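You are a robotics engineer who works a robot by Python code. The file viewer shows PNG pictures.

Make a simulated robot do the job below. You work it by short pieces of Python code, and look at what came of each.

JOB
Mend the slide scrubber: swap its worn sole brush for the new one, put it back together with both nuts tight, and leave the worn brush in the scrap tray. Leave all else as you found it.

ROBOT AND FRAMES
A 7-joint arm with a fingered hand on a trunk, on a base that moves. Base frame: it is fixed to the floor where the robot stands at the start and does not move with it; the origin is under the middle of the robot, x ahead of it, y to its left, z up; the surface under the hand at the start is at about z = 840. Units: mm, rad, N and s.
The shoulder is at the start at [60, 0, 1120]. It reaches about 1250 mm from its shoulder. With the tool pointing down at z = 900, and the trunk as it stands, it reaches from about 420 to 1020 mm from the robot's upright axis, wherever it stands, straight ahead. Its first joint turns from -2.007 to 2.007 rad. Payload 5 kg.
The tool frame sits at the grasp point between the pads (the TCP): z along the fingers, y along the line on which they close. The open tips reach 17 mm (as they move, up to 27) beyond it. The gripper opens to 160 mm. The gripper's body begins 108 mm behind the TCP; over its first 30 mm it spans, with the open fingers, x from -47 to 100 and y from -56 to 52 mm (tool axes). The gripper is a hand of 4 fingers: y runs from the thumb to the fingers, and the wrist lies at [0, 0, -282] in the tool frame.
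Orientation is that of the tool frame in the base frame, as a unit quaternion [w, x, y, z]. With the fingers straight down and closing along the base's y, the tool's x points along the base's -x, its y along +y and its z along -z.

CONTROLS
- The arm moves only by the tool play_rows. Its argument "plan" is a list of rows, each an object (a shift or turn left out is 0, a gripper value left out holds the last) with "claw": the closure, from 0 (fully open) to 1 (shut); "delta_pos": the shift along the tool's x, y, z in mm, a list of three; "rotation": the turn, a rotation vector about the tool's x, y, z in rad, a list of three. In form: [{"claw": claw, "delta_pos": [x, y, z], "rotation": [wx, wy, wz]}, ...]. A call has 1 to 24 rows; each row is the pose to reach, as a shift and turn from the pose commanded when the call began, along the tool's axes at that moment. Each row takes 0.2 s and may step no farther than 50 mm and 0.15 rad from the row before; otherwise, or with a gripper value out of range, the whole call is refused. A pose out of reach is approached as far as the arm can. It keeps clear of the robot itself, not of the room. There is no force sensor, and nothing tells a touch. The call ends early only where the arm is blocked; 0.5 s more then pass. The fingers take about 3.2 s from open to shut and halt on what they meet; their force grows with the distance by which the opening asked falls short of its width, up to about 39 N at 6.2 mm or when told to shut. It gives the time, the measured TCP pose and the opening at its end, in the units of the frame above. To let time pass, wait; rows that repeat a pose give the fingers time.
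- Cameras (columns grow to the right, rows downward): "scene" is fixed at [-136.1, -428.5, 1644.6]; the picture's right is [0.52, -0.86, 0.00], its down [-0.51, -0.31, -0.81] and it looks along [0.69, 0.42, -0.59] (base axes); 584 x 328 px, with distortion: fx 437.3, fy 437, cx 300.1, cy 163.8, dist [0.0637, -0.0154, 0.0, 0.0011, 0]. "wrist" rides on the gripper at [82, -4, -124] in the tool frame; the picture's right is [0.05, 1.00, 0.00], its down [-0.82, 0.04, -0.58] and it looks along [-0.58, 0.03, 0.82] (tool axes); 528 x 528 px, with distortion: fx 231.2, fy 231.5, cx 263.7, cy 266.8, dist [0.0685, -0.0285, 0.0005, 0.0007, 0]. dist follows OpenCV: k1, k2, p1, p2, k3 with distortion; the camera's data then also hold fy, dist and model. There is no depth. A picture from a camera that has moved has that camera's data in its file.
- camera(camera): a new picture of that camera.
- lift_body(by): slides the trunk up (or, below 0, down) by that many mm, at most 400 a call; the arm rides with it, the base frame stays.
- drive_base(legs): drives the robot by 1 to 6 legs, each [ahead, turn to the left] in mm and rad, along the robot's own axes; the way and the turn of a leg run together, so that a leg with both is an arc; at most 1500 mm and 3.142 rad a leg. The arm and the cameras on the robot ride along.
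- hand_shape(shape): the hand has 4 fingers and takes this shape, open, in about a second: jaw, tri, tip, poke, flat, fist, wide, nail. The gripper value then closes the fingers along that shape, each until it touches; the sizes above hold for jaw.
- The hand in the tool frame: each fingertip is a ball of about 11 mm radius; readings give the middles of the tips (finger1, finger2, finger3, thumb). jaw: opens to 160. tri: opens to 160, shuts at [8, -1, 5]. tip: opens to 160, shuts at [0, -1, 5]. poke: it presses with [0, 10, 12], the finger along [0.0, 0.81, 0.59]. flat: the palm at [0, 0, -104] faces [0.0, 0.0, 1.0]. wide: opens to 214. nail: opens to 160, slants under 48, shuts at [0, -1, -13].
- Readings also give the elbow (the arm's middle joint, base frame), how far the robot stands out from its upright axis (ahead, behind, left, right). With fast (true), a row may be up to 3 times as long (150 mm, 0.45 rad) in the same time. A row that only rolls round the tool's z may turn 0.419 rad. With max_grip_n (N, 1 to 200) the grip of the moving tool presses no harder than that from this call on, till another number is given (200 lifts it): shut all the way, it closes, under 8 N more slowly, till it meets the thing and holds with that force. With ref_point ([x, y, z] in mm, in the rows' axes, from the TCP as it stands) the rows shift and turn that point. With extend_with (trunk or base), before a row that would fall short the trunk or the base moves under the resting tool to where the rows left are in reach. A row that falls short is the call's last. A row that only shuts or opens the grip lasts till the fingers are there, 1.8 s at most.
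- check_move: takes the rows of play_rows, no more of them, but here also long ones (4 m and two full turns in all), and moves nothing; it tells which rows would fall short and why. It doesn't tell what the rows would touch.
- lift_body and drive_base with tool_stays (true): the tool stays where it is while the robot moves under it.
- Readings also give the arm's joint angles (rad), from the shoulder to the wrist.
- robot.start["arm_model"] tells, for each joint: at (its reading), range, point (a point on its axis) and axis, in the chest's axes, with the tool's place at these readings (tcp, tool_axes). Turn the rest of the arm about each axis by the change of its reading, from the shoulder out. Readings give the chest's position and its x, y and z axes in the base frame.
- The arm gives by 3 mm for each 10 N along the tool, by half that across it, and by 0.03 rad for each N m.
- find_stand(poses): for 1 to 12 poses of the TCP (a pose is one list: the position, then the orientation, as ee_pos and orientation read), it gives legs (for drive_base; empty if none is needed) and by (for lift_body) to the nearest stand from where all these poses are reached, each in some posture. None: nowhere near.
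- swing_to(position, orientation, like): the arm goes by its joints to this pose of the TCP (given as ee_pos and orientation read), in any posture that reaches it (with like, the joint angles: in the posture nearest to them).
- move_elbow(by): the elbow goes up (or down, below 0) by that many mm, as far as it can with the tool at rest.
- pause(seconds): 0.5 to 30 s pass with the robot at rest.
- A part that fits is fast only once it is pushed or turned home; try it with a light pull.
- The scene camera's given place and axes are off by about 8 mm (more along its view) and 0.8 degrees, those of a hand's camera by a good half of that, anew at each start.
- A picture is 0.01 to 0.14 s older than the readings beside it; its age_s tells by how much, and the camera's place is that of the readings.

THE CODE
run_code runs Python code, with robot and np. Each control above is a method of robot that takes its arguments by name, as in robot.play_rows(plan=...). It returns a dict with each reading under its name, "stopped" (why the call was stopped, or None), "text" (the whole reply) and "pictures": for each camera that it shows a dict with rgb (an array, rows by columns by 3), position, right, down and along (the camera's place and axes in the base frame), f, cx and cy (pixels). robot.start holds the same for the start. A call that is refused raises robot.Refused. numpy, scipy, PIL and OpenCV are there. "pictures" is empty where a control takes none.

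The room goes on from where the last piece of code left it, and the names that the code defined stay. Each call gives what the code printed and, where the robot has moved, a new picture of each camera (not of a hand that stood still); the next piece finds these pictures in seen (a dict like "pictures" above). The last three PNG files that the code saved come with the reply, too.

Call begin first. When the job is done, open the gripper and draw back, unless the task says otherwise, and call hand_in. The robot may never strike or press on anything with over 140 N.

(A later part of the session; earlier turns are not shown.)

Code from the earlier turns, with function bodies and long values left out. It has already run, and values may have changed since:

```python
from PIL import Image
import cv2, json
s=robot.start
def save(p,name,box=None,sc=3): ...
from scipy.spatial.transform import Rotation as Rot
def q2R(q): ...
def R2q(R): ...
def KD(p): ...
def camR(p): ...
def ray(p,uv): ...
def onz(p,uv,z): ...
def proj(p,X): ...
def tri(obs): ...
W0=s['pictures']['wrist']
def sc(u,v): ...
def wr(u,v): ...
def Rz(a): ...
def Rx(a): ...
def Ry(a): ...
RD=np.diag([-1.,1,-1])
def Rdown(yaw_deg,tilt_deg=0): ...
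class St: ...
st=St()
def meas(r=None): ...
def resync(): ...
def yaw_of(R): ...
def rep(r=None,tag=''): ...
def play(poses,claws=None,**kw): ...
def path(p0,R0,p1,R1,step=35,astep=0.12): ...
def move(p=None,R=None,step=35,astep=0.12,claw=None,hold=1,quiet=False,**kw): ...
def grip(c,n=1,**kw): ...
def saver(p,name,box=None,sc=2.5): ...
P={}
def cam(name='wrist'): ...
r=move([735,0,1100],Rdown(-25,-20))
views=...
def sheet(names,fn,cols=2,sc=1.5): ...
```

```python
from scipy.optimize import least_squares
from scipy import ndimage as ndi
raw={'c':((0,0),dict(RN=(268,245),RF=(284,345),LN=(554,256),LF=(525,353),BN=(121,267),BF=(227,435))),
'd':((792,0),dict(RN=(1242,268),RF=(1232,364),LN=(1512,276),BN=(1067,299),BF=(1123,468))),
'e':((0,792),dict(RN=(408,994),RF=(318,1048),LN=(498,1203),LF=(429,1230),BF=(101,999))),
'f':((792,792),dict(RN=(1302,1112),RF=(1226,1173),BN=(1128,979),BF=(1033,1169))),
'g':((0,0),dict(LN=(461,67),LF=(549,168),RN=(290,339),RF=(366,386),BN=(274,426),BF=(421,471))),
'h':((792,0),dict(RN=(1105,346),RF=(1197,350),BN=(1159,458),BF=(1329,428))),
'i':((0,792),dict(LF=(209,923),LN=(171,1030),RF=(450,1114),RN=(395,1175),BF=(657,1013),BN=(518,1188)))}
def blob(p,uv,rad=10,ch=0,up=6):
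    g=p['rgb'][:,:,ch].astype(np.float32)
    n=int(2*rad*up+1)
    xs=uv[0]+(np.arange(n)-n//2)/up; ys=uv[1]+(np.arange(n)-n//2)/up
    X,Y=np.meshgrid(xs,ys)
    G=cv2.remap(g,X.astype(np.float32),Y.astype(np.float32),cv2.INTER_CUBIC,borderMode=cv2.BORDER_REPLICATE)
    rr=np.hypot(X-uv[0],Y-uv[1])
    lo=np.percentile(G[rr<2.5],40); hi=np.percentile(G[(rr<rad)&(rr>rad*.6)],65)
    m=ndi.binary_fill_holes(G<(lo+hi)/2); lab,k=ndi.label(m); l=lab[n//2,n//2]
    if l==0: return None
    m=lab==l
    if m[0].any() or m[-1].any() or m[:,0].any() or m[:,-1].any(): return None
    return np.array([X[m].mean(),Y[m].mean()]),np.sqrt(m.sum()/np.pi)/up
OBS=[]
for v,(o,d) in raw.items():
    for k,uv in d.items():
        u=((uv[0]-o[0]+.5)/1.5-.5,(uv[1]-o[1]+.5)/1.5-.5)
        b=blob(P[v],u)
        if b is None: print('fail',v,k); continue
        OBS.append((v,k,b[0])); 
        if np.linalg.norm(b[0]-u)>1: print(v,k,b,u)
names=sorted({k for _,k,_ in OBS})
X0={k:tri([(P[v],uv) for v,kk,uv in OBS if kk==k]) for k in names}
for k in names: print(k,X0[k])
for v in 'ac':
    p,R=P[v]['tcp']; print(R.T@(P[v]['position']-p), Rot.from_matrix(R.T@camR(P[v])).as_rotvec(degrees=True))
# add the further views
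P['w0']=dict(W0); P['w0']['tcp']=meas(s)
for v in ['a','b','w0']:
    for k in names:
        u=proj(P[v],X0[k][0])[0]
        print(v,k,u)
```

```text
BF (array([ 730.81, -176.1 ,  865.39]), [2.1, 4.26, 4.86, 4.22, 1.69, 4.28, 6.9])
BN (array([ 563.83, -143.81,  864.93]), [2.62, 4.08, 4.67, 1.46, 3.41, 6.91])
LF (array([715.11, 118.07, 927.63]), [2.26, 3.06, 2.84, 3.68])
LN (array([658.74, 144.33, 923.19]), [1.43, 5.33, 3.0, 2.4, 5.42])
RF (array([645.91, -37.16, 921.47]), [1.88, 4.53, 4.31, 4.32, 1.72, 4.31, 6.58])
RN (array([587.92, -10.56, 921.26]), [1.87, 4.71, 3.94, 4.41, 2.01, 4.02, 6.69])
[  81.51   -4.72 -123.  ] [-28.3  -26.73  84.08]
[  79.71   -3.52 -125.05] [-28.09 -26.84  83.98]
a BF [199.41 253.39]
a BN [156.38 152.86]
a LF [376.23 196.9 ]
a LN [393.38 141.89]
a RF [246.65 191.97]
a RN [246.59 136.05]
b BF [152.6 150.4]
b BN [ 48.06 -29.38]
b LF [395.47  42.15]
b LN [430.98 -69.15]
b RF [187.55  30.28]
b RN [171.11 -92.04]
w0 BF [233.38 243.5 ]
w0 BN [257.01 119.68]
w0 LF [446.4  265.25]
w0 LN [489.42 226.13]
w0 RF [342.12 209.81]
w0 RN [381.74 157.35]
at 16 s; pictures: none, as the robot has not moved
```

```python
for v in ['w0']+list('abcdefghi'):
    p,R=P[v]['tcp']; print(v,R.T@(P[v]['position']-p), Rot.from_matrix(R.T@camR(P[v])).as_rotvec(degrees=True))
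extra={'w0':dict(BN=wr(629,306),BF=wr(572,611),RN=wr(937,398),RF=wr(841,528),LN=wr(1204,566)),
'a':dict(BN=(156,155),BF=(199,255),RN=(245,138),RF=(245,194),LN=(391,143),LF=(373,198)),
'b':dict(BF=(152,155),RF=(186,38),LF=(391,48))}
for v,d in extra.items():
    for k,u in d.items():
        b=blob(P[v],u)
        if b is None: print('fail',v,k); continue
        OBS.append((v,k,b[0])); print(v,k,b[0]-u,b[1])
def corr(p,c,e=np.zeros(6)):
    q=dict(p); R=camR(p)
    q['position']=np.array(p['position'])+R@c[:3]+e[:3]
    R2=Rot.from_rotvec(e[3:]).as_matrix()@R@Rot.from_rotvec(c[3:]).as_matrix()
    q['right'],q['down'],q['along']=R2.T; return q
def BA(OBS,sp=0.5,sr=0.002,spx=0.25):
    names=sorted({k for _,k,_ in OBS}); vs=sorted({v for v,_,_ in OBS})
    Xi=np.array([tri([(P[v],uv) for v,kk,uv in OBS if kk==k])[0] for k in names])
    def un(x): return x[:6],x[6:6+3*len(names)].reshape(-1,3),x[6+3*len(names):].reshape(-1,6)
    def f(x):
        c,X,E=un(x); Q={v:corr(P[v],c,E[i]) for i,v in enumerate(vs)}
        r=[(proj(Q[v],X[names.index(k)])[0]-uv)/spx for v,k,uv in OBS]
        return np.r_[np.concatenate(r),(E[:,:3]/sp).ravel(),(E[:,3:]/sr).ravel(),c[:3]/5,c[3:]/0.01]
    x0=np.r_[np.zeros(6),Xi.ravel(),np.zeros(6*len(vs))]
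    o=least_squares(f,x0,x_scale='jac',loss='soft_l1'); c,X,E=un(o.x)
    cov=np.linalg.inv(o.jac.T@o.jac); sd=np.sqrt(np.diag(cov))
    print('c',c[:3],np.degrees(c[3:]),'sd',sd[:3],np.degrees(sd[3:6]))
    print('px rms',np.sqrt(np.mean((o.fun[:2*len(OBS)]*spx)**2)))
    for i,k in enumerate(names): print(k,X[i],sd[6+3*i:9+3*i])
    for i,v in enumerate(vs): print(v,E[i,:3],np.degrees(E[i,3:]))
    return c,dict(zip(names,X)),dict(zip(vs,E))
CC,XX,EE=BA(OBS)
for a,b in [('RN','RF'),('LN','LF'),('RN','LN'),('RF','LF'),('BN','BF')]:
    d=XX[b]-XX[a]; print(a,b,np.linalg.norm(d),np.degrees(np.arctan2(d[1],d[0])))
```

```text
w0 [  79.6    -4.95 -122.81] [-28.05 -26.73  84.07]
a [  81.51   -4.72 -123.  ] [-28.3  -26.73  84.08]
b [  80.     -5.12 -125.82] [-28.01 -26.75  84.1 ]
c [  79.71   -3.52 -125.05] [-28.09 -26.84  83.98]
d [  80.12   -4.31 -124.12] [-28.23 -26.67  84.1 ]
e [  80.67   -4.32 -125.49] [-27.96 -26.71  84.14]
f [  82.48   -5.95 -124.7 ] [-28.16 -26.65  84.03]
g [  81.29   -3.73 -124.86] [-28.21 -26.66  84.18]
h [  80.79   -4.06 -123.94] [-28.25 -26.78  84.1 ]
i [  81.93   -3.3  -125.12] [-28.   -26.68  84.12]
w0 BN [-0.11  0.21] 4.082530994154802
w0 BF [0.37 0.35] 2.4967115581165094
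w0 RN [-0.13  0.11] 4.213622918110876
w0 RF [0.03 0.16] 3.3812172480880043
w0 LN [ 0.1  -0.08] 3.3681167832987895
a BN [-0.42  0.06] 3.219123356371881
a BF [-0.62 -0.08] 2.221216611645239
a RN [-0.14 -0.16] 3.9302508089429526
a RF [ 0.24 -0.42] 3.1299953580531787
a LN [-0.02 -0.46] 4.03679300737027
a LF [ 0.11 -0.51] 3.234194882447667
b BF [-0.79 -0.3 ] 2.9972341155487343
b RF [-0.48 -0.43] 6.26210903686501
b LF [-1.29  1.11] 6.059750997179126
c [ 3.26 -1.92 -2.98] [0.27 0.08 0.42] sd [0.55 1.13 1.52] [0.1  0.14 0.19]
px rms 0.07020729190042432
BF [ 734.4  -181.02  854.64] [0.78 0.94 2.51]
BN [ 561.92 -146.07  854.77] [0.79 0.73 2.49]
LF [720.47 123.93 914.39] [0.78 0.67 2.25]
LN [660.43 151.62 914.23] [0.75 0.81 2.26]
RF [646.67 -36.34 914.31] [0.35 0.35 2.19]
RN [586.72  -8.59 914.22] [0.44 0.45 2.17]
a [-0.01 -0.19  1.04] [-0.08 -0.02 -0.09]
b [ 0.08  0.1  -0.53] [ 0.06 -0.   -0.  ]
c [-0.22  0.2  -0.01] [-0.    0.05  0.  ]
d [-0.11  0.26 -0.04] [-0.    0.03  0.02]
e [ 0.6  -0.28 -1.25] [-0.06 -0.02 -0.02]
f [ 0.55  0.17 -0.21] [ 0.07 -0.1  -0.  ]
g [-0.33  0.02  0.09] [0.01 0.06 0.03]
h [ 0.16 -0.06  0.03] [-0.   -0.05 -0.04]
i [-0.15 -0.33  0.05] [-0.04  0.01  0.06]
w0 [-0.31  0.08  1.01] [0.05 0.01 0.03]
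RN RF 66.06068674046203 -24.838466113810604
LN LF 66.11509153171833 -24.75589433248475
RN LN 176.35189792435233 65.2945420400982
RF LF 176.4470811588771 65.27686954355302
BN BF 175.97805557325339 -11.455751282422858
at 16 s; pictures: none, as the robot has not moved
```

```python
Q={v:corr(P[v],CC,EE.get(v,np.zeros(6))) for v in P}
TH=np.radians(-24.75)
O=np.mean([XX[k] for k in ['LN','LF','RN','RF']],0); O[2]=0
def L2W(a,b,z): return O+Rz(TH)@np.array([a,b,0.])+np.array([0,0,z])
def W2L(X): return Rz(-TH)@(np.array(X)-O)
print(O,{k:W2L(x) for k,x in XX.items()})
from PIL import ImageDraw
def ortho(q,z,a0,a1,b0,b1,res=4,grid=10,marks=()):
    """top view in scrubber frame; up = +a (away from the robot), left = +b"""
    A=a1-(np.arange(int((a1-a0)*res))+.5)/res; B=b1-(np.arange(int((b1-b0)*res))+.5)/res
    BB,AA=np.meshgrid(B,A)
    X=O+np.stack([AA,BB,0*AA],-1).reshape(-1,3)@Rz(TH).T; X[:,2]=z
    Y=(X-q['position'])@camR(q); K,D=KD(q)
    x=Y[:,0]/Y[:,2];y=Y[:,1]/Y[:,2];r2=x*x+y*y;k=1+D[0]*r2+D[1]*r2*r2
    u=K[0,0]*(x*k+2*D[2]*x*y+D[3]*(r2+2*x*x))+K[0,2]; v=K[1,1]*(y*k+D[2]*(r2+2*y*y)+2*D[3]*x*y)+K[1,2]
    bad=(Y[:,2]<=0)|(r2>2.7); u[bad]=-10
    im=Image.fromarray(cv2.remap(q['rgb'],u.reshape(AA.shape).astype(np.float32),v.reshape(AA.shape).astype(np.float32),cv2.INTER_CUBIC))
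    if grid:
        d=ImageDraw.Draw(im,'RGBA')
        for a in range(int(np.ceil(a0/grid))*grid,int(a1)+1,grid):
            d.line([(0,(a1-a)*res),(im.width,(a1-a)*res)],fill=(0,255,255,60)); d.text((2,(a1-a)*res-5),str(a),fill=(255,255,0,255))
        for b in range(int(np.ceil(b0/grid))*grid,int(b1)+1,grid):
            d.line([((b1-b)*res,0),((b1-b)*res,im.height)],fill=(0,255,255,60)); d.text(((b1-b)*res-8,2),str(b),fill=(255,255,0,255))
    d=ImageDraw.Draw(im,'RGBA')
    for m in marks:
        x,y=(b1-m[1])*res,(a1-m[0])*res; rr=(m[2] if len(m)>2 else 1)*res
        d.ellipse([x-rr,y-rr,x+rr,y+rr],outline=(0,255,0,255))
    return im
def tile(ims,fn,cols=2):
    W=max(i.width for i in ims);H=max(i.height for i in ims);rows=(len(ims)+cols-1)//cols
    o=Image.new('RGB',(W*cols,H*rows))
    for i,im in enumerate(ims): o.paste(im,((i%cols)*W,(i//cols)*H))
    o.save(fn)
nr={'c':((0,0),dict(R=(269,309),L=(548,319))),'d':((792,0),dict(R=(1241,325),L=(1514,334))),'e':((0,792),dict(R=(359,1027),L=(466,1231))),'f':((792,792),dict(R=(1268,1155))),'g':((0,0),dict(R=(326,377),L=(518,119))),'h':((792,0),dict(R=(1150,355))),'i':((0,792),dict(L=(172,984),R=(422,1159)))}
for k in 'RL':
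    X,e=tri([(Q[v],((d[k][0]-o[0]+.5)/1.5-.5,(d[k][1]-o[1]+.5)/1.5-.5)) for v,(o,d) in nr.items() if k in d]); print(k,X,W2L(X),e)
ortho(Q['c'],914.3,-80,80,-130,130,5).save('a.png')
ortho(Q['a'],840,-160,260,-420,300,2,20).save('b.png')
tile([ortho(Q[v],932,-25,25,b-25,b+25,10,5) for v,b in [('c',-88),('e',-88),('d',-88),('g',88),('c',88),('i',88)]],'c.png',3)
```

```text
[653.57  57.66   0.  ] {'BF': array([ 173.32, -182.91,  854.64]), 'BN': array([   2.06, -223.38,  854.77]), 'LF': array([ 33.  ,  88.2 , 914.39]), 'LN': array([-33.11,  88.2 , 914.23]), 'RF': array([ 33.09, -88.25, 914.31]), 'RN': array([-32.98, -88.15, 914.22])}
R [616.59 -22.29 933.16] [ -0.11 -88.08 933.16] [0.29, 0.47, 0.77, 0.29, 0.29, 0.88, 0.52]
L [690.24 137.53 933.72] [ -0.14  87.89 933.72] [0.28, 0.18, 0.09, 0.14, 0.17]
at 16 s; pictures: a.png, b.png, c.png
```

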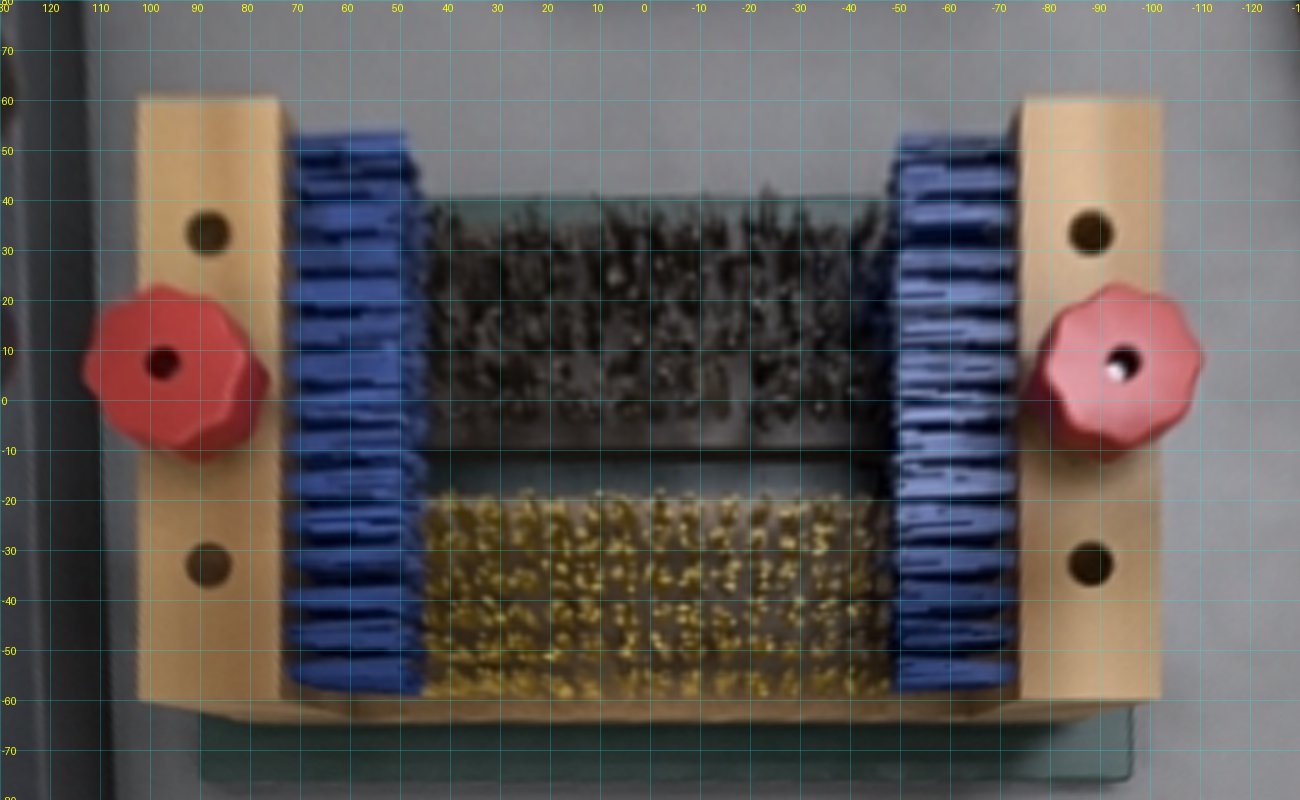

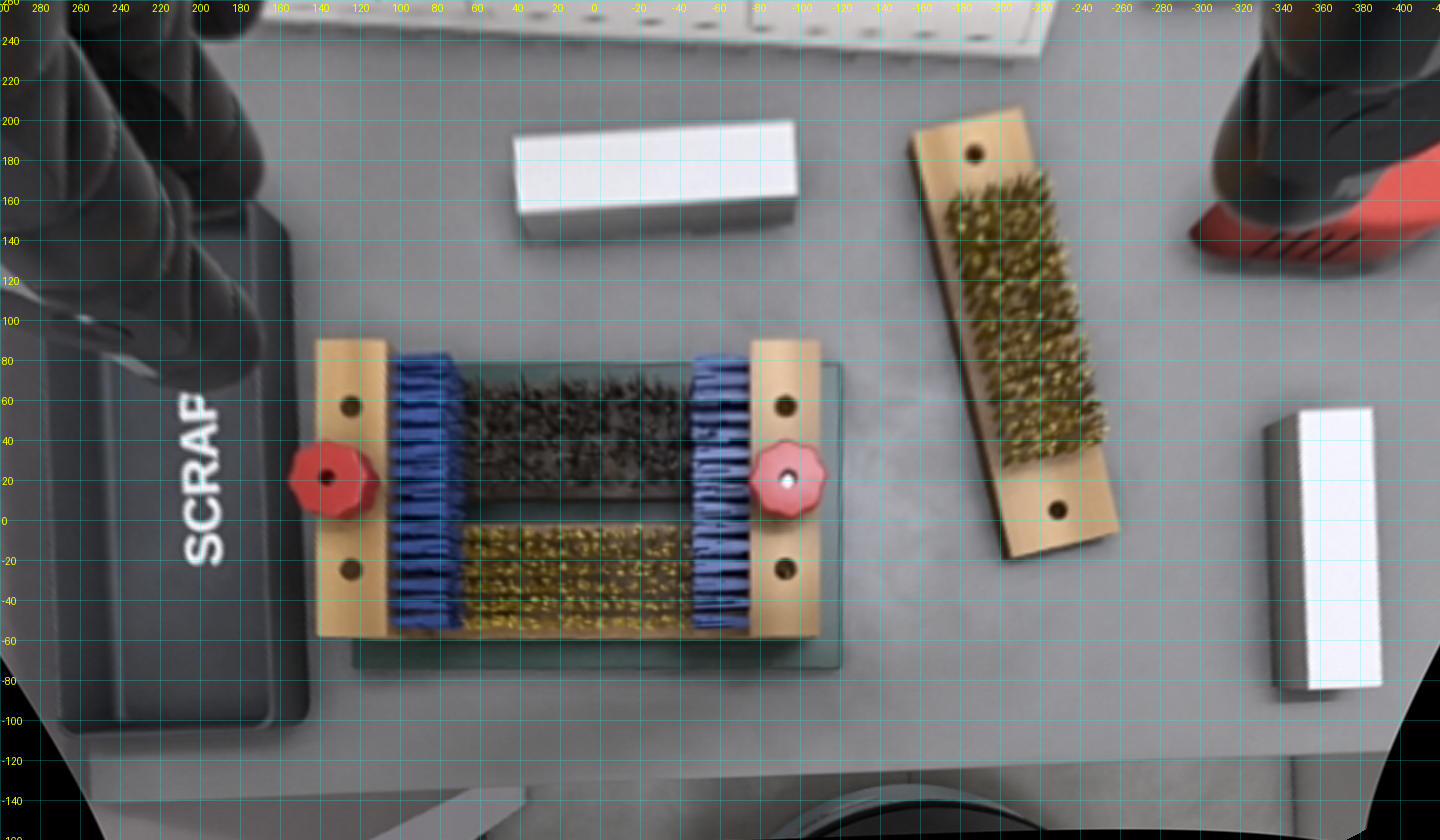

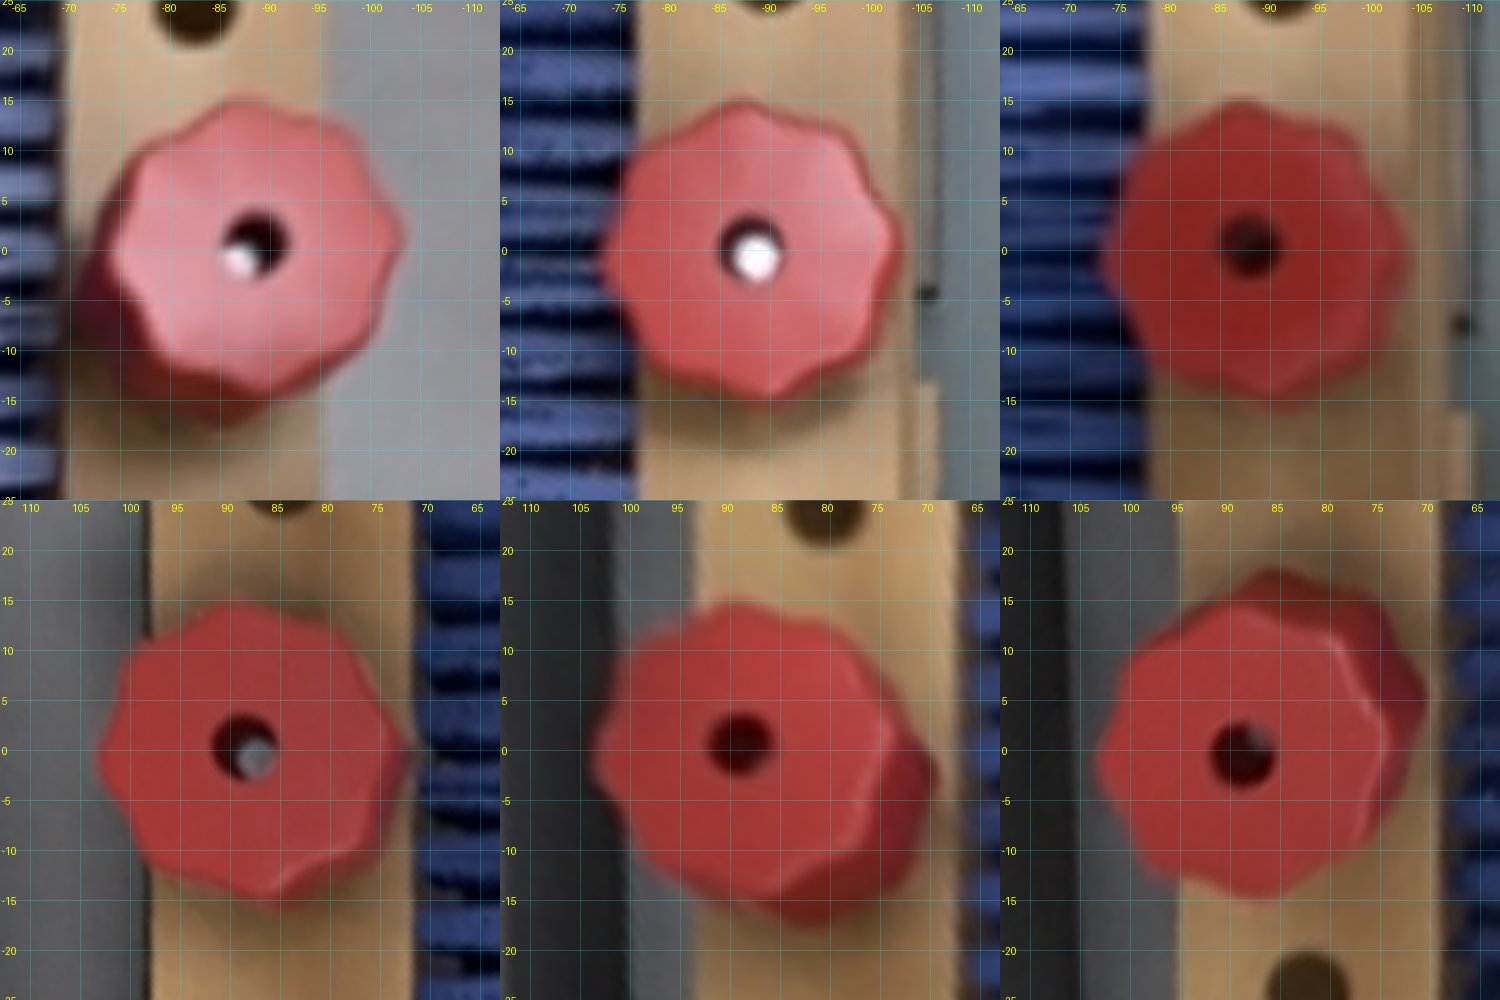

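```python
def RL(yaw,tilt=0): return Rdown(np.degrees(TH)+yaw,tilt)
def camc():
    p=cam(); q=corr(p,CC); return q
def shape(sh):
    r=robot.hand_shape(shape=sh); st.last=r; st.claw=0; print(sh,r['width'],r['fingertips']); return r
move(L2W(0,-90,1030),RL(-60),astep=0.14)
move(L2W(0,-90,1030),RL(45),astep=0.14)
move(L2W(0,-110,1000),RL(90,-40),astep=0.14)
move(L2W(0,-110,950),RL(90,-40),hold=2)
Q['j']=camc(); saver(Q['j'],'a.png',(100,80,430,400),4)
move(L2W(0,-110,1030),RL(90,-20))
move(L2W(0,-90,1030),RL(0),astep=0.14)
ims=[]
for sh in ['tri','tip']:
    shape(sh)
    for c in [0.6,0.8]:
        r=grip(c); print(r['fingertips'])
    ims.append(Image.fromarray(cam()['rgb']).resize((792,792),Image.LANCZOS))
tile(ims,'b.png')
```

```text
t 18.7 pos [ 616.4  -23.5 1030.1] yaw -84.4 err [0.51 0.58 0.1 ] rerr [ 0.01 -0.16  0.34] w 160.0 j7 -0.077  
 t 22.2 pos [ 616.   -23.5 1029.8] yaw 20.3 err [ 0.11  0.58 -0.2 ] rerr [-0.11 -0.02  0.03] w 160.0 j7 -1.775  
 t 24.4 pos [ 607.5  -42.8 1000.4] yaw 65.3 err [-0.02 -0.56  0.4 ] rerr [-0.04 -0.04  0.05] w 160.0 j7 -3.016  
 t 25.4 pos [606.2 -41.8 949.6] yaw 65.3 err [-1.32  0.44 -0.4 ] rerr [0.05 0.02 0.08] w 160.0 j7 -2.892  
 t 26.6 pos [ 609.1  -44.5 1028.7] yaw 65.4 err [ 1.58 -2.26 -1.3 ] rerr [ 0.14 -0.18  0.17] w 160.0 j7 -2.513  
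 t 29.6 pos [ 616.4  -24.4 1032.1] yaw -24.8 err [ 0.51 -0.32  2.1 ] rerr [-0.25 -0.06 -0.07] w 160.0 j7 -0.909  
tri 160.0 [[30.4, 90.0, 5.9], [0.5, 90.1, 5.8], [-29.9, 123.8, -14.3], [0.0, -93.2, 3.6]]
grip t 33.1 pos [ 616.2  -24.5 1032.2] yaw -24.7 err [ 0.31 -0.42  2.2 ] rerr [-0.22  0.05  0.04] w 63.1 j7 -0.911  
[[30.0, 42.5, 5.8], [0.0, 41.7, 5.8], [-30.0, 125.1, -14.4], [-0.2, -44.3, 3.3]]
grip t 34.8 pos [ 616.2  -24.5 1032.2] yaw -24.7 err [ 0.31 -0.42  2.2 ] rerr [-0.22  0.05  0.04] w 31.3 j7 -0.911  
[[30.3, 25.4, 6.1], [0.0, 26.7, 7.0], [-30.0, 125.1, -14.4], [0.1, -29.4, 3.4]]
tip 159.9 [[30.2, 119.1, -10.4], [0.5, 89.8, 6.3], [-30.0, 125.1, -14.4], [0.4, -86.8, 6.4]]
grip t 38.4 pos [ 616.2  -24.4 1032.2] yaw -24.7 err [ 0.31 -0.32  2.2 ] rerr [-0.22  0.05  0.04] w 62.7 j7 -0.911  
[[30.1, 124.8, -15.6], [-0.7, 41.5, 5.9], [-30.0, 125.1, -14.4], [-0.5, -44.4, 3.6]]
grip t 39.9 pos [ 616.2  -24.4 1032.2] yaw -24.7 err [ 0.31 -0.32  2.2 ] rerr [-0.22  0.05  0.04] w 31.4 j7 -0.911  
[[30.2, 123.4, -13.1], [-0.3, 25.6, 5.3], [-30.0, 125.5, -14.9], [-0.2, -27.9, 3.3]]
at 40 s; pictures: scene, wrist, a.png, b.png
```

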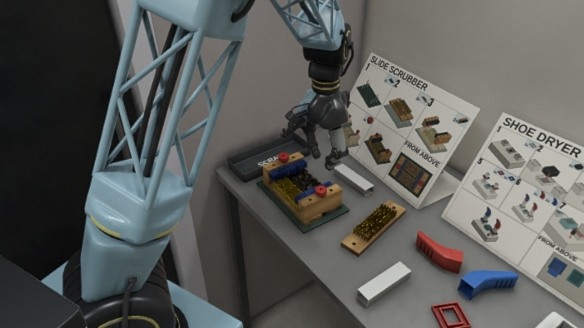

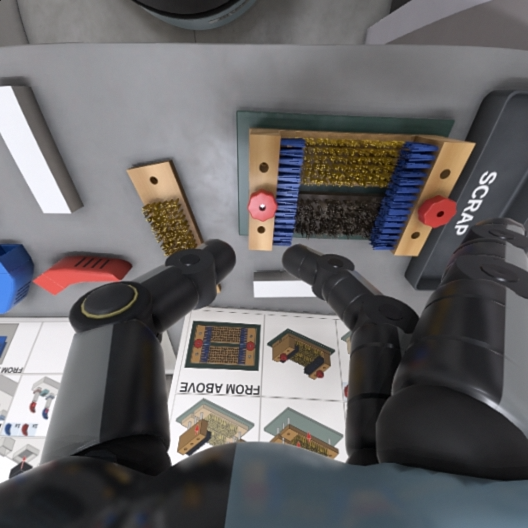

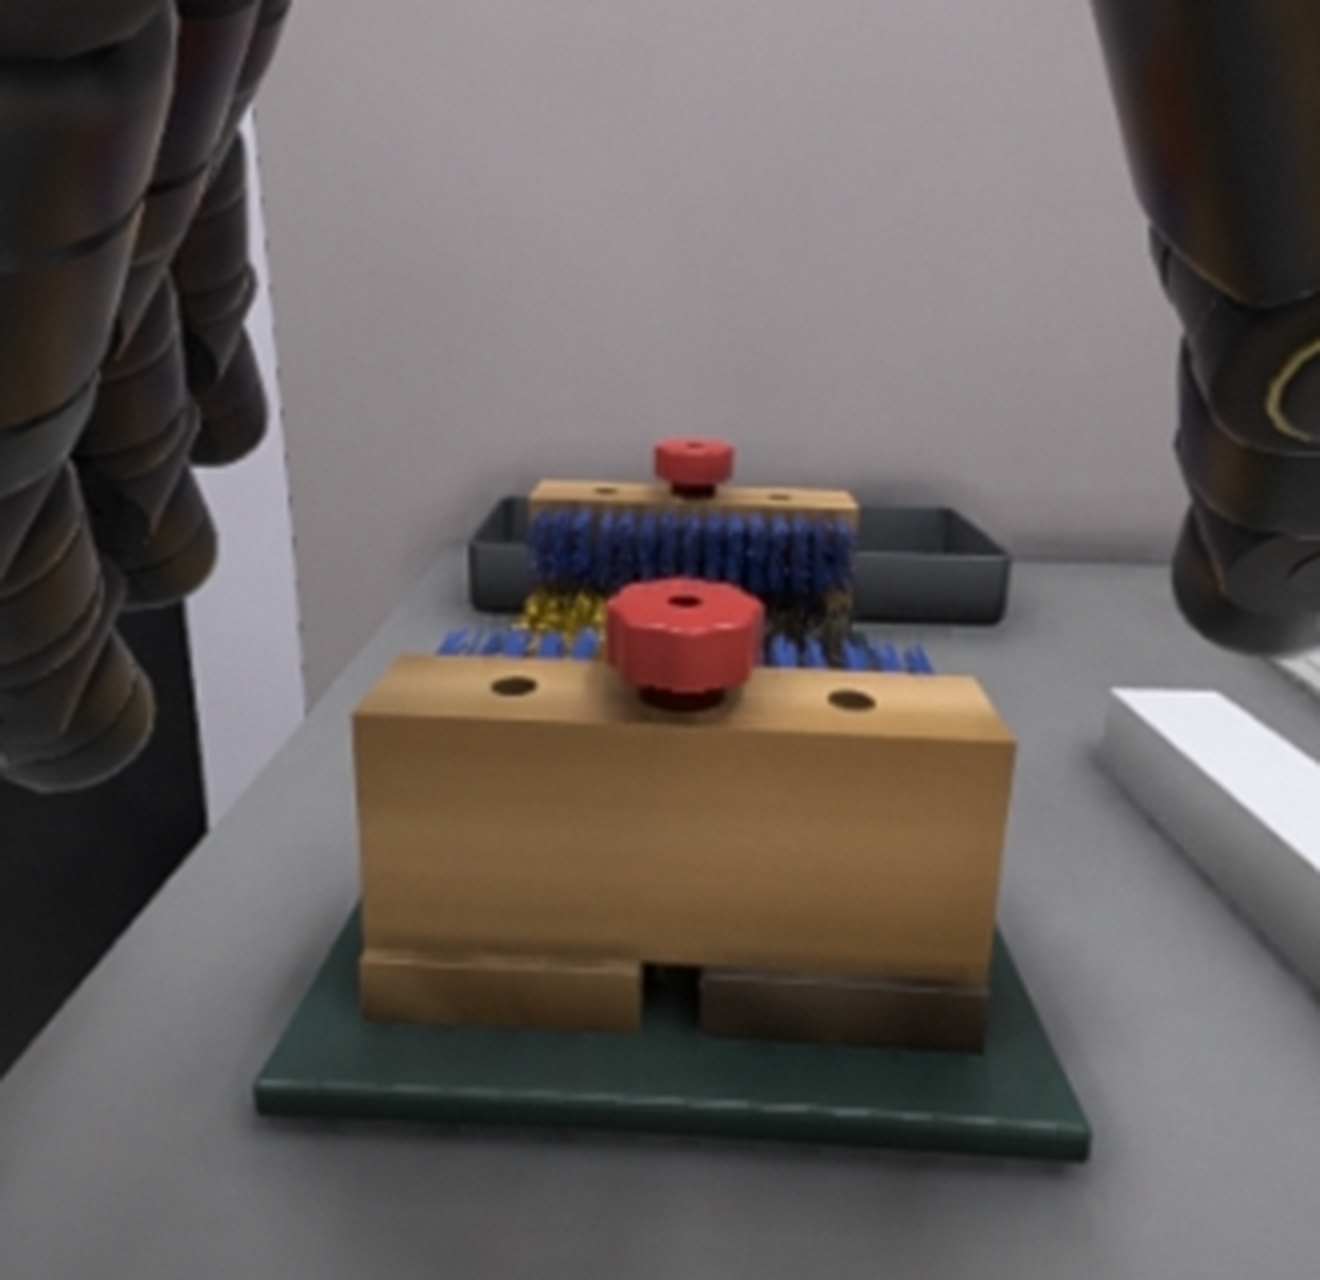

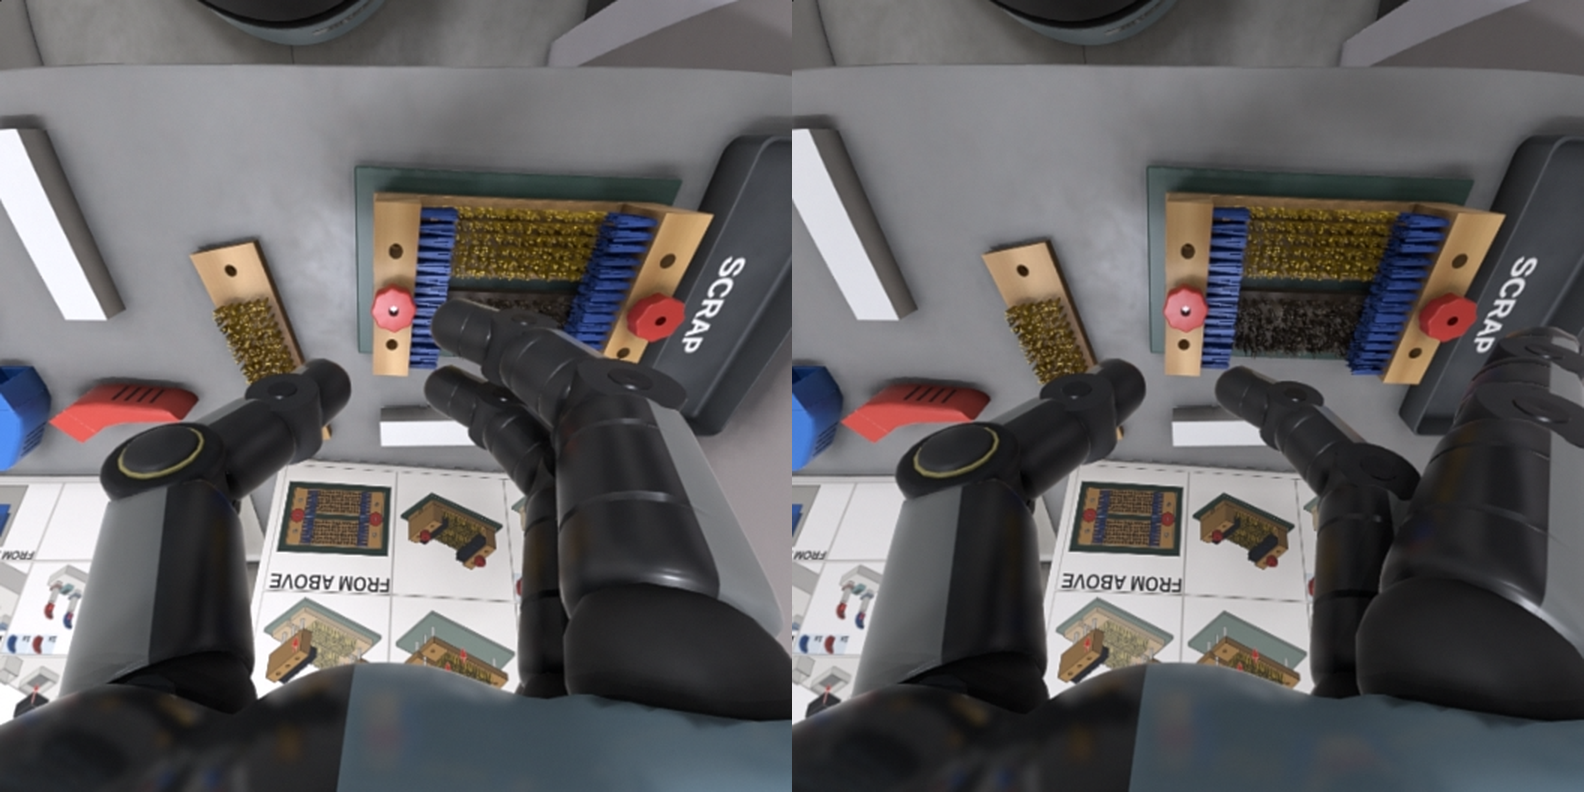

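```python
def unrot(uv,box,sc):  # pixel in a saver picture -> raw pixel
    return (box[2]-(uv[0]+.5)/sc-.5, box[3]-(uv[1]+.5)/sc-.5)
bx=(100,80,430,400)
# recover raw pic j
Rj=camR(Q['j'])@Rot.from_rotvec(CC[3:]).as_matrix().T
P['j']=dict(Q['j']); P['j']['position']=Q['j']['position']-Rj@CC[:3]; P['j']['right'],P['j']['down'],P['j']['along']=Rj.T
for k,uv in dict(RN=(513,685),RF=(852,700),LN=(605,490),LF=(779,497)).items():
    u=unrot(uv,bx,4); print(k,u,proj(Q['j'],XX[k]))
    OBS.append(('j',k,np.array(u)))
OBS=[o for o in OBS if not(o[0]=='b' and o[1]=='LF')]
CC,XX,EE=BA(OBS,sp=0.8)
Q={v:corr(P[v],CC,EE.get(v,np.zeros(6))) for v in P}
O=np.mean([XX[k] for k in ['LN','LF','RN','RF']],0); O[2]=0
def onb(q,uv,b):
    o,d=ray(q,uv); o=W2L(o); d=Rz(-TH)@d; return o+d*(b-o[1])/d[1]
for n,uv,b in [('topL',(355,714),-102.3),('topR',(1014,742),-102.3),('blockbot',(670,965),-102.3),('soletop',(362,958),-104),('solebot',(363,1019),-104),('soleR',(641,1030),-104),('wornL',(702,1036),-104),('wornbot',(984,1052),-104),('basetop',(257,1087),-120),('basebot',(257,1113),-120),('basetopR',(1088,1133),-120),('basebotR',(1087,1160),-120),('knobtop',(685,629),-102),('knobbot',(685,691),-102),('hubbot',(682,711),-97),('hubL',(640,695),-88),('hubR',(726,698),-88),('farbristle top',(620,513),50),('farbristle bot',(580,583),50)]:
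    print(n,onb(Q['j'],unrot(uv,bx,4),b))
```

```text
RN (301.125, 228.125) [[301.28 226.06]]
RF (216.375, 224.375) [[217.05 222.43]]
LN (278.125, 276.875) [[278.29 275.43]]
LF (234.625, 275.125) [[234.88 273.98]]
c [ 3.28 -1.57 -2.65] [0.33 0.08 0.39] sd [0.63 1.04 1.35] [0.09 0.15 0.19]
px rms 0.055620986316444285
BF [ 734.24 -180.65  855.18] [0.87 0.99 1.96]
BN [ 562.14 -145.89  855.28] [0.8  0.84 1.94]
LF [720.2  123.49 914.84] [0.82 0.88 1.83]
LN [660.27 151.05 914.95] [0.78 1.   1.82]
RF [646.69 -36.34 914.86] [0.39 0.44 1.71]
RN [586.87  -8.68 914.84] [0.48 0.55 1.69]
a [ 0.07 -0.4   1.01] [-0.06 -0.01 -0.08]
b [ 0.01  0.23 -0.27] [0.06 0.01 0.01]
c [-0.37  0.04 -0.04] [-0.02  0.03 -0.01]
d [-0.15  0.4   0.08] [-0.02  0.01  0.01]
e [ 0.72 -0.59 -1.29] [-0.03  0.   -0.02]
f [ 0.81  0.36 -0.1 ] [ 0.05 -0.06 -0.  ]
g [-0.53 -0.13  0.11] [-0.01  0.03  0.04]
h [ 0.26 -0.04  0.19] [-0.   -0.03 -0.05]
i [-0.21 -0.6   0.08] [-0.02  0.01  0.06]
j [ 0.01  0.31 -1.33] [-0.04  0.01  0.01]
w0 [-0.34  0.27  1.27] [ 0.04 -0.01  0.03]
topL [ -58.71 -102.3   914.68]
topR [  59.13 -102.3   915.05]
blockbot [  -0.13 -102.3   864.94]
soletop [ -59.14 -104.    864.73]
solebot [ -59.54 -104.    850.97]
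soleR [  -5.3  -104.    851.51]
wornL [   6.54 -104.    850.94]
wornbot [  60.09 -104.    851.54]
basetop [ -72.61 -120.    850.83]
basebot [ -73.   -120.    845.22]
basetopR [  72.94 -120.    851.58]
basebotR [  73.49 -120.    845.92]
knobtop [   0.47 -102.    933.41]
knobbot [   0.86 -102.    921.64]
hubbot [  0.42 -97.   915.3 ]
hubL [ -7.97 -88.   913.91]
hubR [  8.84 -88.   914.08]
farbristle top [-24.04  50.   915.79]
farbristle bot [-37.57  50.   890.22]
at 40 s; pictures: none, as the robot has not moved
```

```python
def locate(q,pts,rad=10,verbose=False,sr=0.002):
    """correction to camera pose (world shift, rotation) from known dark holes"""
    ob=[]
    for k,X in pts.items():
        u=proj(q,X)[0]
        if not(8<u[0]<520 and 8<u[1]<520): continue
        d=np.linalg.norm(X-q['position']); 
        b=blob(q,u,rad=max(6,2.2*4.5*231/d*1.1))
        if b is None or np.linalg.norm(b[0]-u)>5: continue
        ob.append((X,b[0],k))
    def f(e):
        qq=corr(q,np.zeros(6),e)
        return np.r_[np.concatenate([(proj(qq,X)[0]-u)/0.15 for X,u,_ in ob]),e[:3]/3,e[3:]/sr]
    o=least_squares(f,np.zeros(6),x_scale=[1,1,1,.002,.002,.002])
    if verbose: print([k for _,_,k in ob],o.fun[:2*len(ob)]*.15)
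    return corr(q,np.zeros(6),o.x),o.x
# nominal camera in tool
tc=np.mean([P[v]['tcp'][1].T@(P[v]['position']-P[v]['tcp'][0]) for v in 'abcdefghi'],0)
Rc=Rot.from_matrix([P[v]['tcp'][1].T@camR(P[v]) for v in 'abcdefghi']).mean().as_matrix()
print(tc)
TC=tc+Rc@CC[:3]; RC=Rc@Rot.from_rotvec(CC[3:]).as_matrix()
def tcp_from(q):
    R=camR(q)@RC.T; return q['position']-R@TC,R
def cam_at(q,p,R):
    q=dict(q); q['position']=p+R@TC; q['right'],q['down'],q['along']=(R@RC).T; return q
move(L2W(0,-88,1000),RL(90),astep=0.14,claw=0.5)
move(L2W(0,-88,945),step=20)
for z in [940,937,935,933,931,929]:
    r=move(L2W(0,-88,z),hold=2,quiet=True)
    q=camc(); q2,e=locate(q,XX,verbose=(z==940))
    print(z,'read',W2L(meas()[0]),'picread',W2L(tcp_from(q)[0]),'vis',W2L(tcp_from(q2)[0]),r['fingertips'][1],r['fingertips'][3])
saver(q,'a.png')
move(L2W(0,-88,945))
```

```text
[  80.95   -4.34 -124.68]
 t 42.7 pos [ 616.2  -23.6 1000.7] yaw 65.3 err [-0.47 -1.06  0.7 ] rerr [-0.06  0.1   0.  ] w 78.9 j7 -2.222  
 t 43.8 pos [616.2 -22.5 944.8] yaw 65.1 err [-0.47  0.04 -0.2 ] rerr [-0.22  0.13 -0.16] w 79.0 j7 -2.147  
['BF', 'LF', 'LN', 'RN'] [ 0.01 -0.06  0.13 -0.04  0.07  0.05 -0.14  0.06]
940 read [ -0.81 -88.55 940.9 ] picread [ -0.52 -88.53 940.88] vis [  0.23 -89.12 940.71] [0.2, 50.7, 5.4] [-0.5, -52.4, 4.4]
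937 read [ -0.9 -88.6 937.9] picread [  0.34 -89.23 938.76] vis [  0.3  -89.18 937.61] [0.2, 50.7, 5.4] [-0.5, -52.4, 4.4]
935 read [ -0.52 -89.19 937.3 ] picread [  0.74 -89.99 936.93] vis [  1.21 -89.36 936.01] [0.2, 50.7, 5.4] [-0.5, -52.4, 4.4]
933 read [  0.14 -86.79 933.6 ] picread [  1.05 -87.97 933.78] vis [  0.7  -88.34 933.02] [0.2, 50.7, 5.4] [-0.5, -52.4, 4.4]
931 read [  0.33 -87.92 933.2 ] picread [  1.22 -86.28 932.92] vis [  1.4  -87.6  931.58] [0.2, 50.7, 5.4] [-0.5, -52.4, 4.4]
929 read [  0.54 -88.37 932.9 ] picread [  0.52 -87.89 932.26] vis [  1.56 -87.89 931.1 ] [0.2, 50.7, 5.4] [-0.5, -52.4, 4.4]
 t 48.7 pos [616.5 -22.7 946.4] yaw 65.0 err [-0.17 -0.16  1.4 ] rerr [-0.22  0.13 -0.25] w 80.5 j7 -2.152
at 49 s; pictures: scene, wrist, a.png
```

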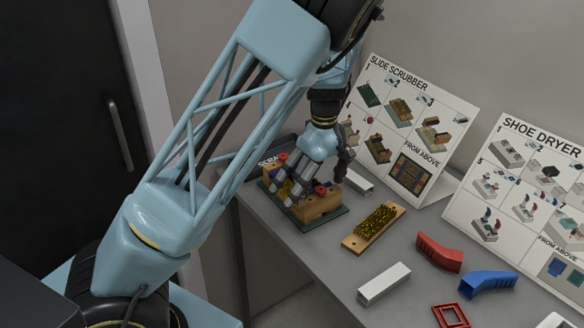

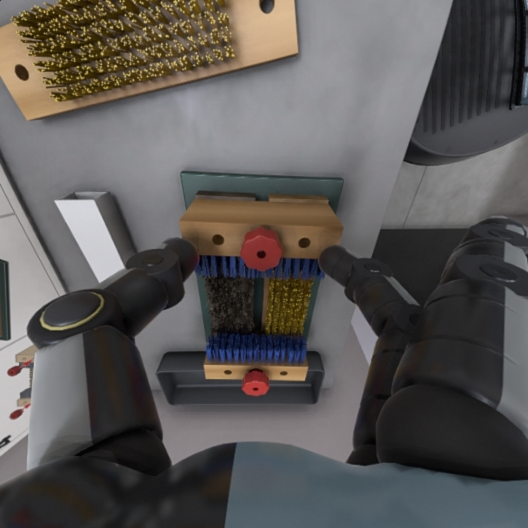

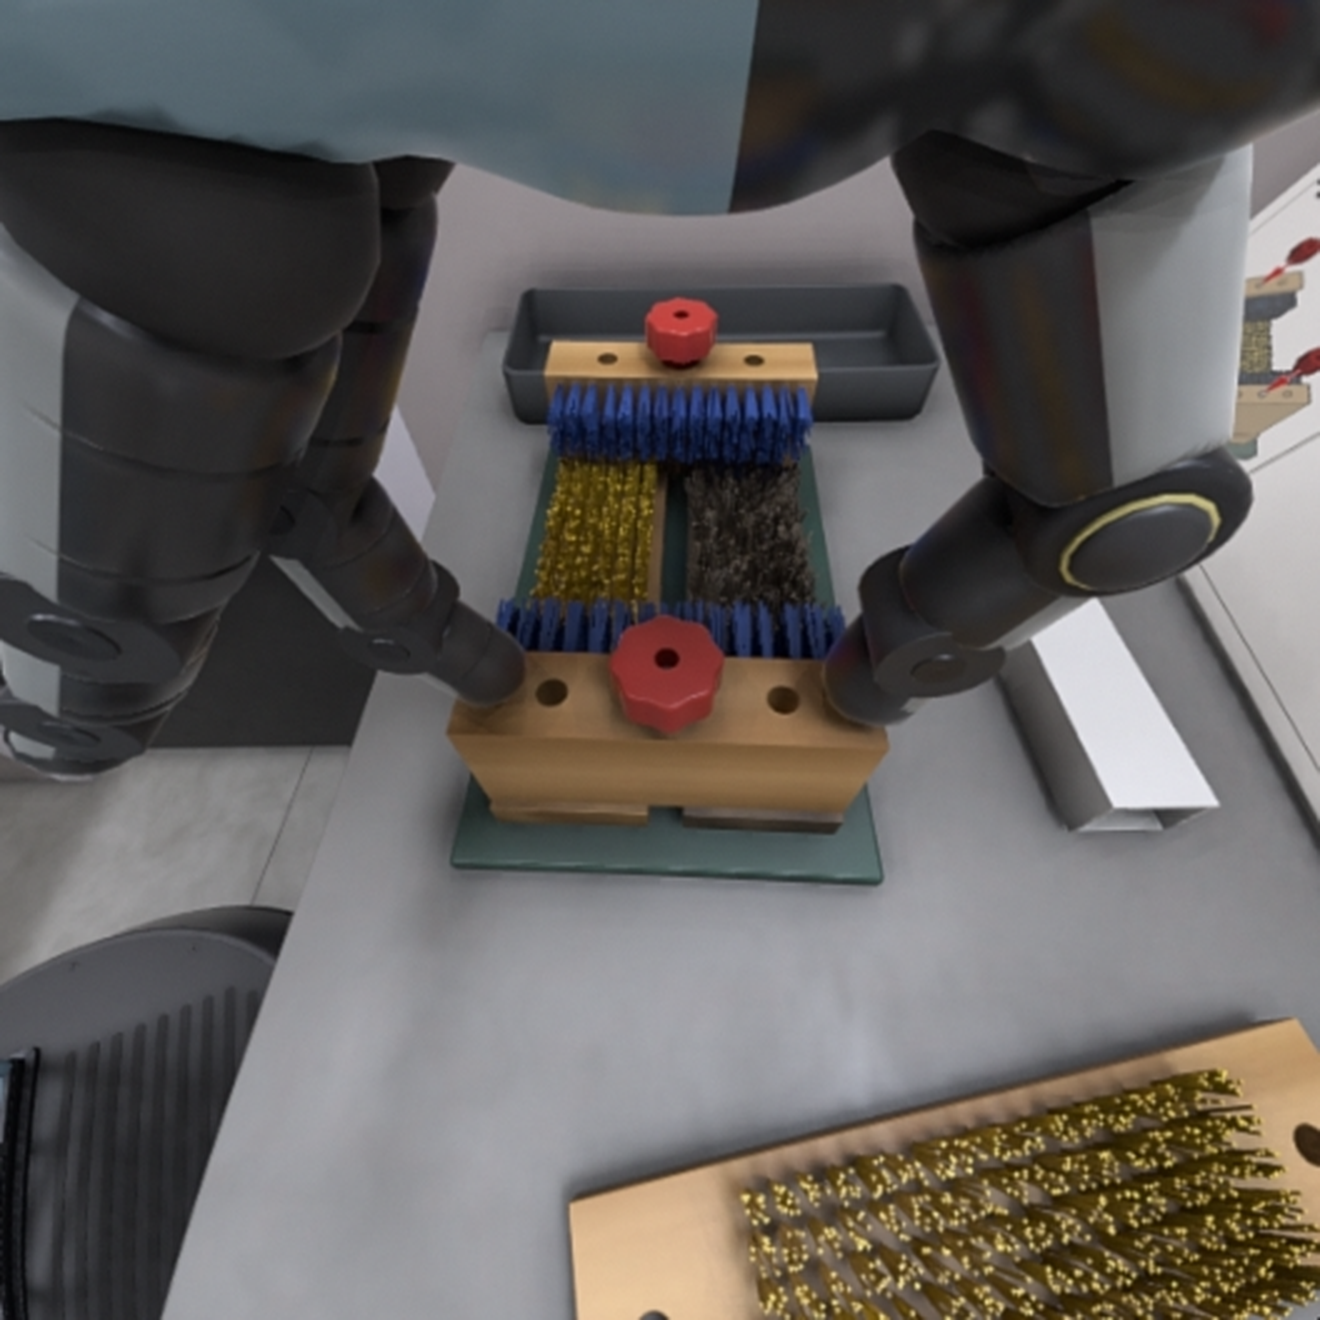

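```python
GT=np.array([0,-1.2,0.])
st.yaw=90
def gp(a,b,z,yaw,g=GT):
    R=RL(yaw); return L2W(a,b,z)-R@g,R
def cur_local(g=GT):
    return W2L(st.p+st.R@g)
def goto(a,b,z,yaw=None,step=30,dstep=7.5,claw=None,hold=1,quiet=False,g=GT,**kw):
    y0=st.yaw; y1=y0 if yaw is None else yaw
    l0=cur_local(g); l1=np.array([a,b,z],float)
    n=max(1,int(np.ceil(np.linalg.norm(l1-l0)/step)),int(np.ceil(abs(y1-y0)/dstep)))
    ps=[gp(*(l0+(l1-l0)*k/n),y0+(y1-y0)*k/n,g) for k in range(1,n+1)]
    ps+=[ps[-1]]*hold
    r=play(ps,[claw]*len(ps),**kw)
    if r['stopped']:
        y=yaw_of(st.R)-np.degrees(TH); mid=(y0+y1)/2; st.yaw=y+360*round((mid-y)/360)
    else: st.yaw=y1
    if not quiet:
        p,R=meas(); print('cmd',l1,y1,'read',W2L(p+R@g),'rerr',np.degrees(Rot.from_matrix(R@st.R.T).as_rotvec()),'w',r['width'],'j7',r['joint angles'][6],r['stopped'] or '')
    return r
def look(pts=None,fn=None,g=GT):
    q=camc(); q2,e=locate(q,pts or XX,verbose=True)
    p,R=tcp_from(q2); print('vis',W2L(p+R@g),'yaw',yaw_of(R)-np.degrees(TH),'e',e[:3],np.degrees(e[3:]))
    if fn: saver(q2,fn)
    return q2
goto(0,-88,985)
goto(0,-88,985,-198.5,claw=0.68)
goto(0,-88.2,933,step=15,hold=2)
q=look(fn='a.png')
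ortho(q,933.8,-50,50,-138,-38,10,5,marks=[(0,-88.2,15)]).save('b.png')
```

```text
cmd [  0. -88. 985.] 90 read [  0.19 -86.45 987.3 ] rerr [-0.25 -0.03 -0.16] w 80.5 j7 -2.189 
cmd [  0. -88. 985.] -198.5 read [  0.59 -89.15 985.2 ] rerr [-0.08 -0.21 -0.08] w 51.4 j7 2.217 
cmd [  0.  -88.2 933. ] -198.5 read [  0.36 -86.72 934.4 ] rerr [-0.04 -0.11 -0.03] w 51.4 j7 2.211 
['BN', 'LF', 'RF', 'RN'] [ 0.05  0.05  0.01  0.01 -0.02 -0.02 -0.04 -0.05]
vis [  2.43 -87.96 933.1 ] yaw 161.5441367002326 e [-0.02  0.59 -1.03] [-0.08  0.06 -0.04]
at 60 s; pictures: scene, wrist, a.png, b.png
```

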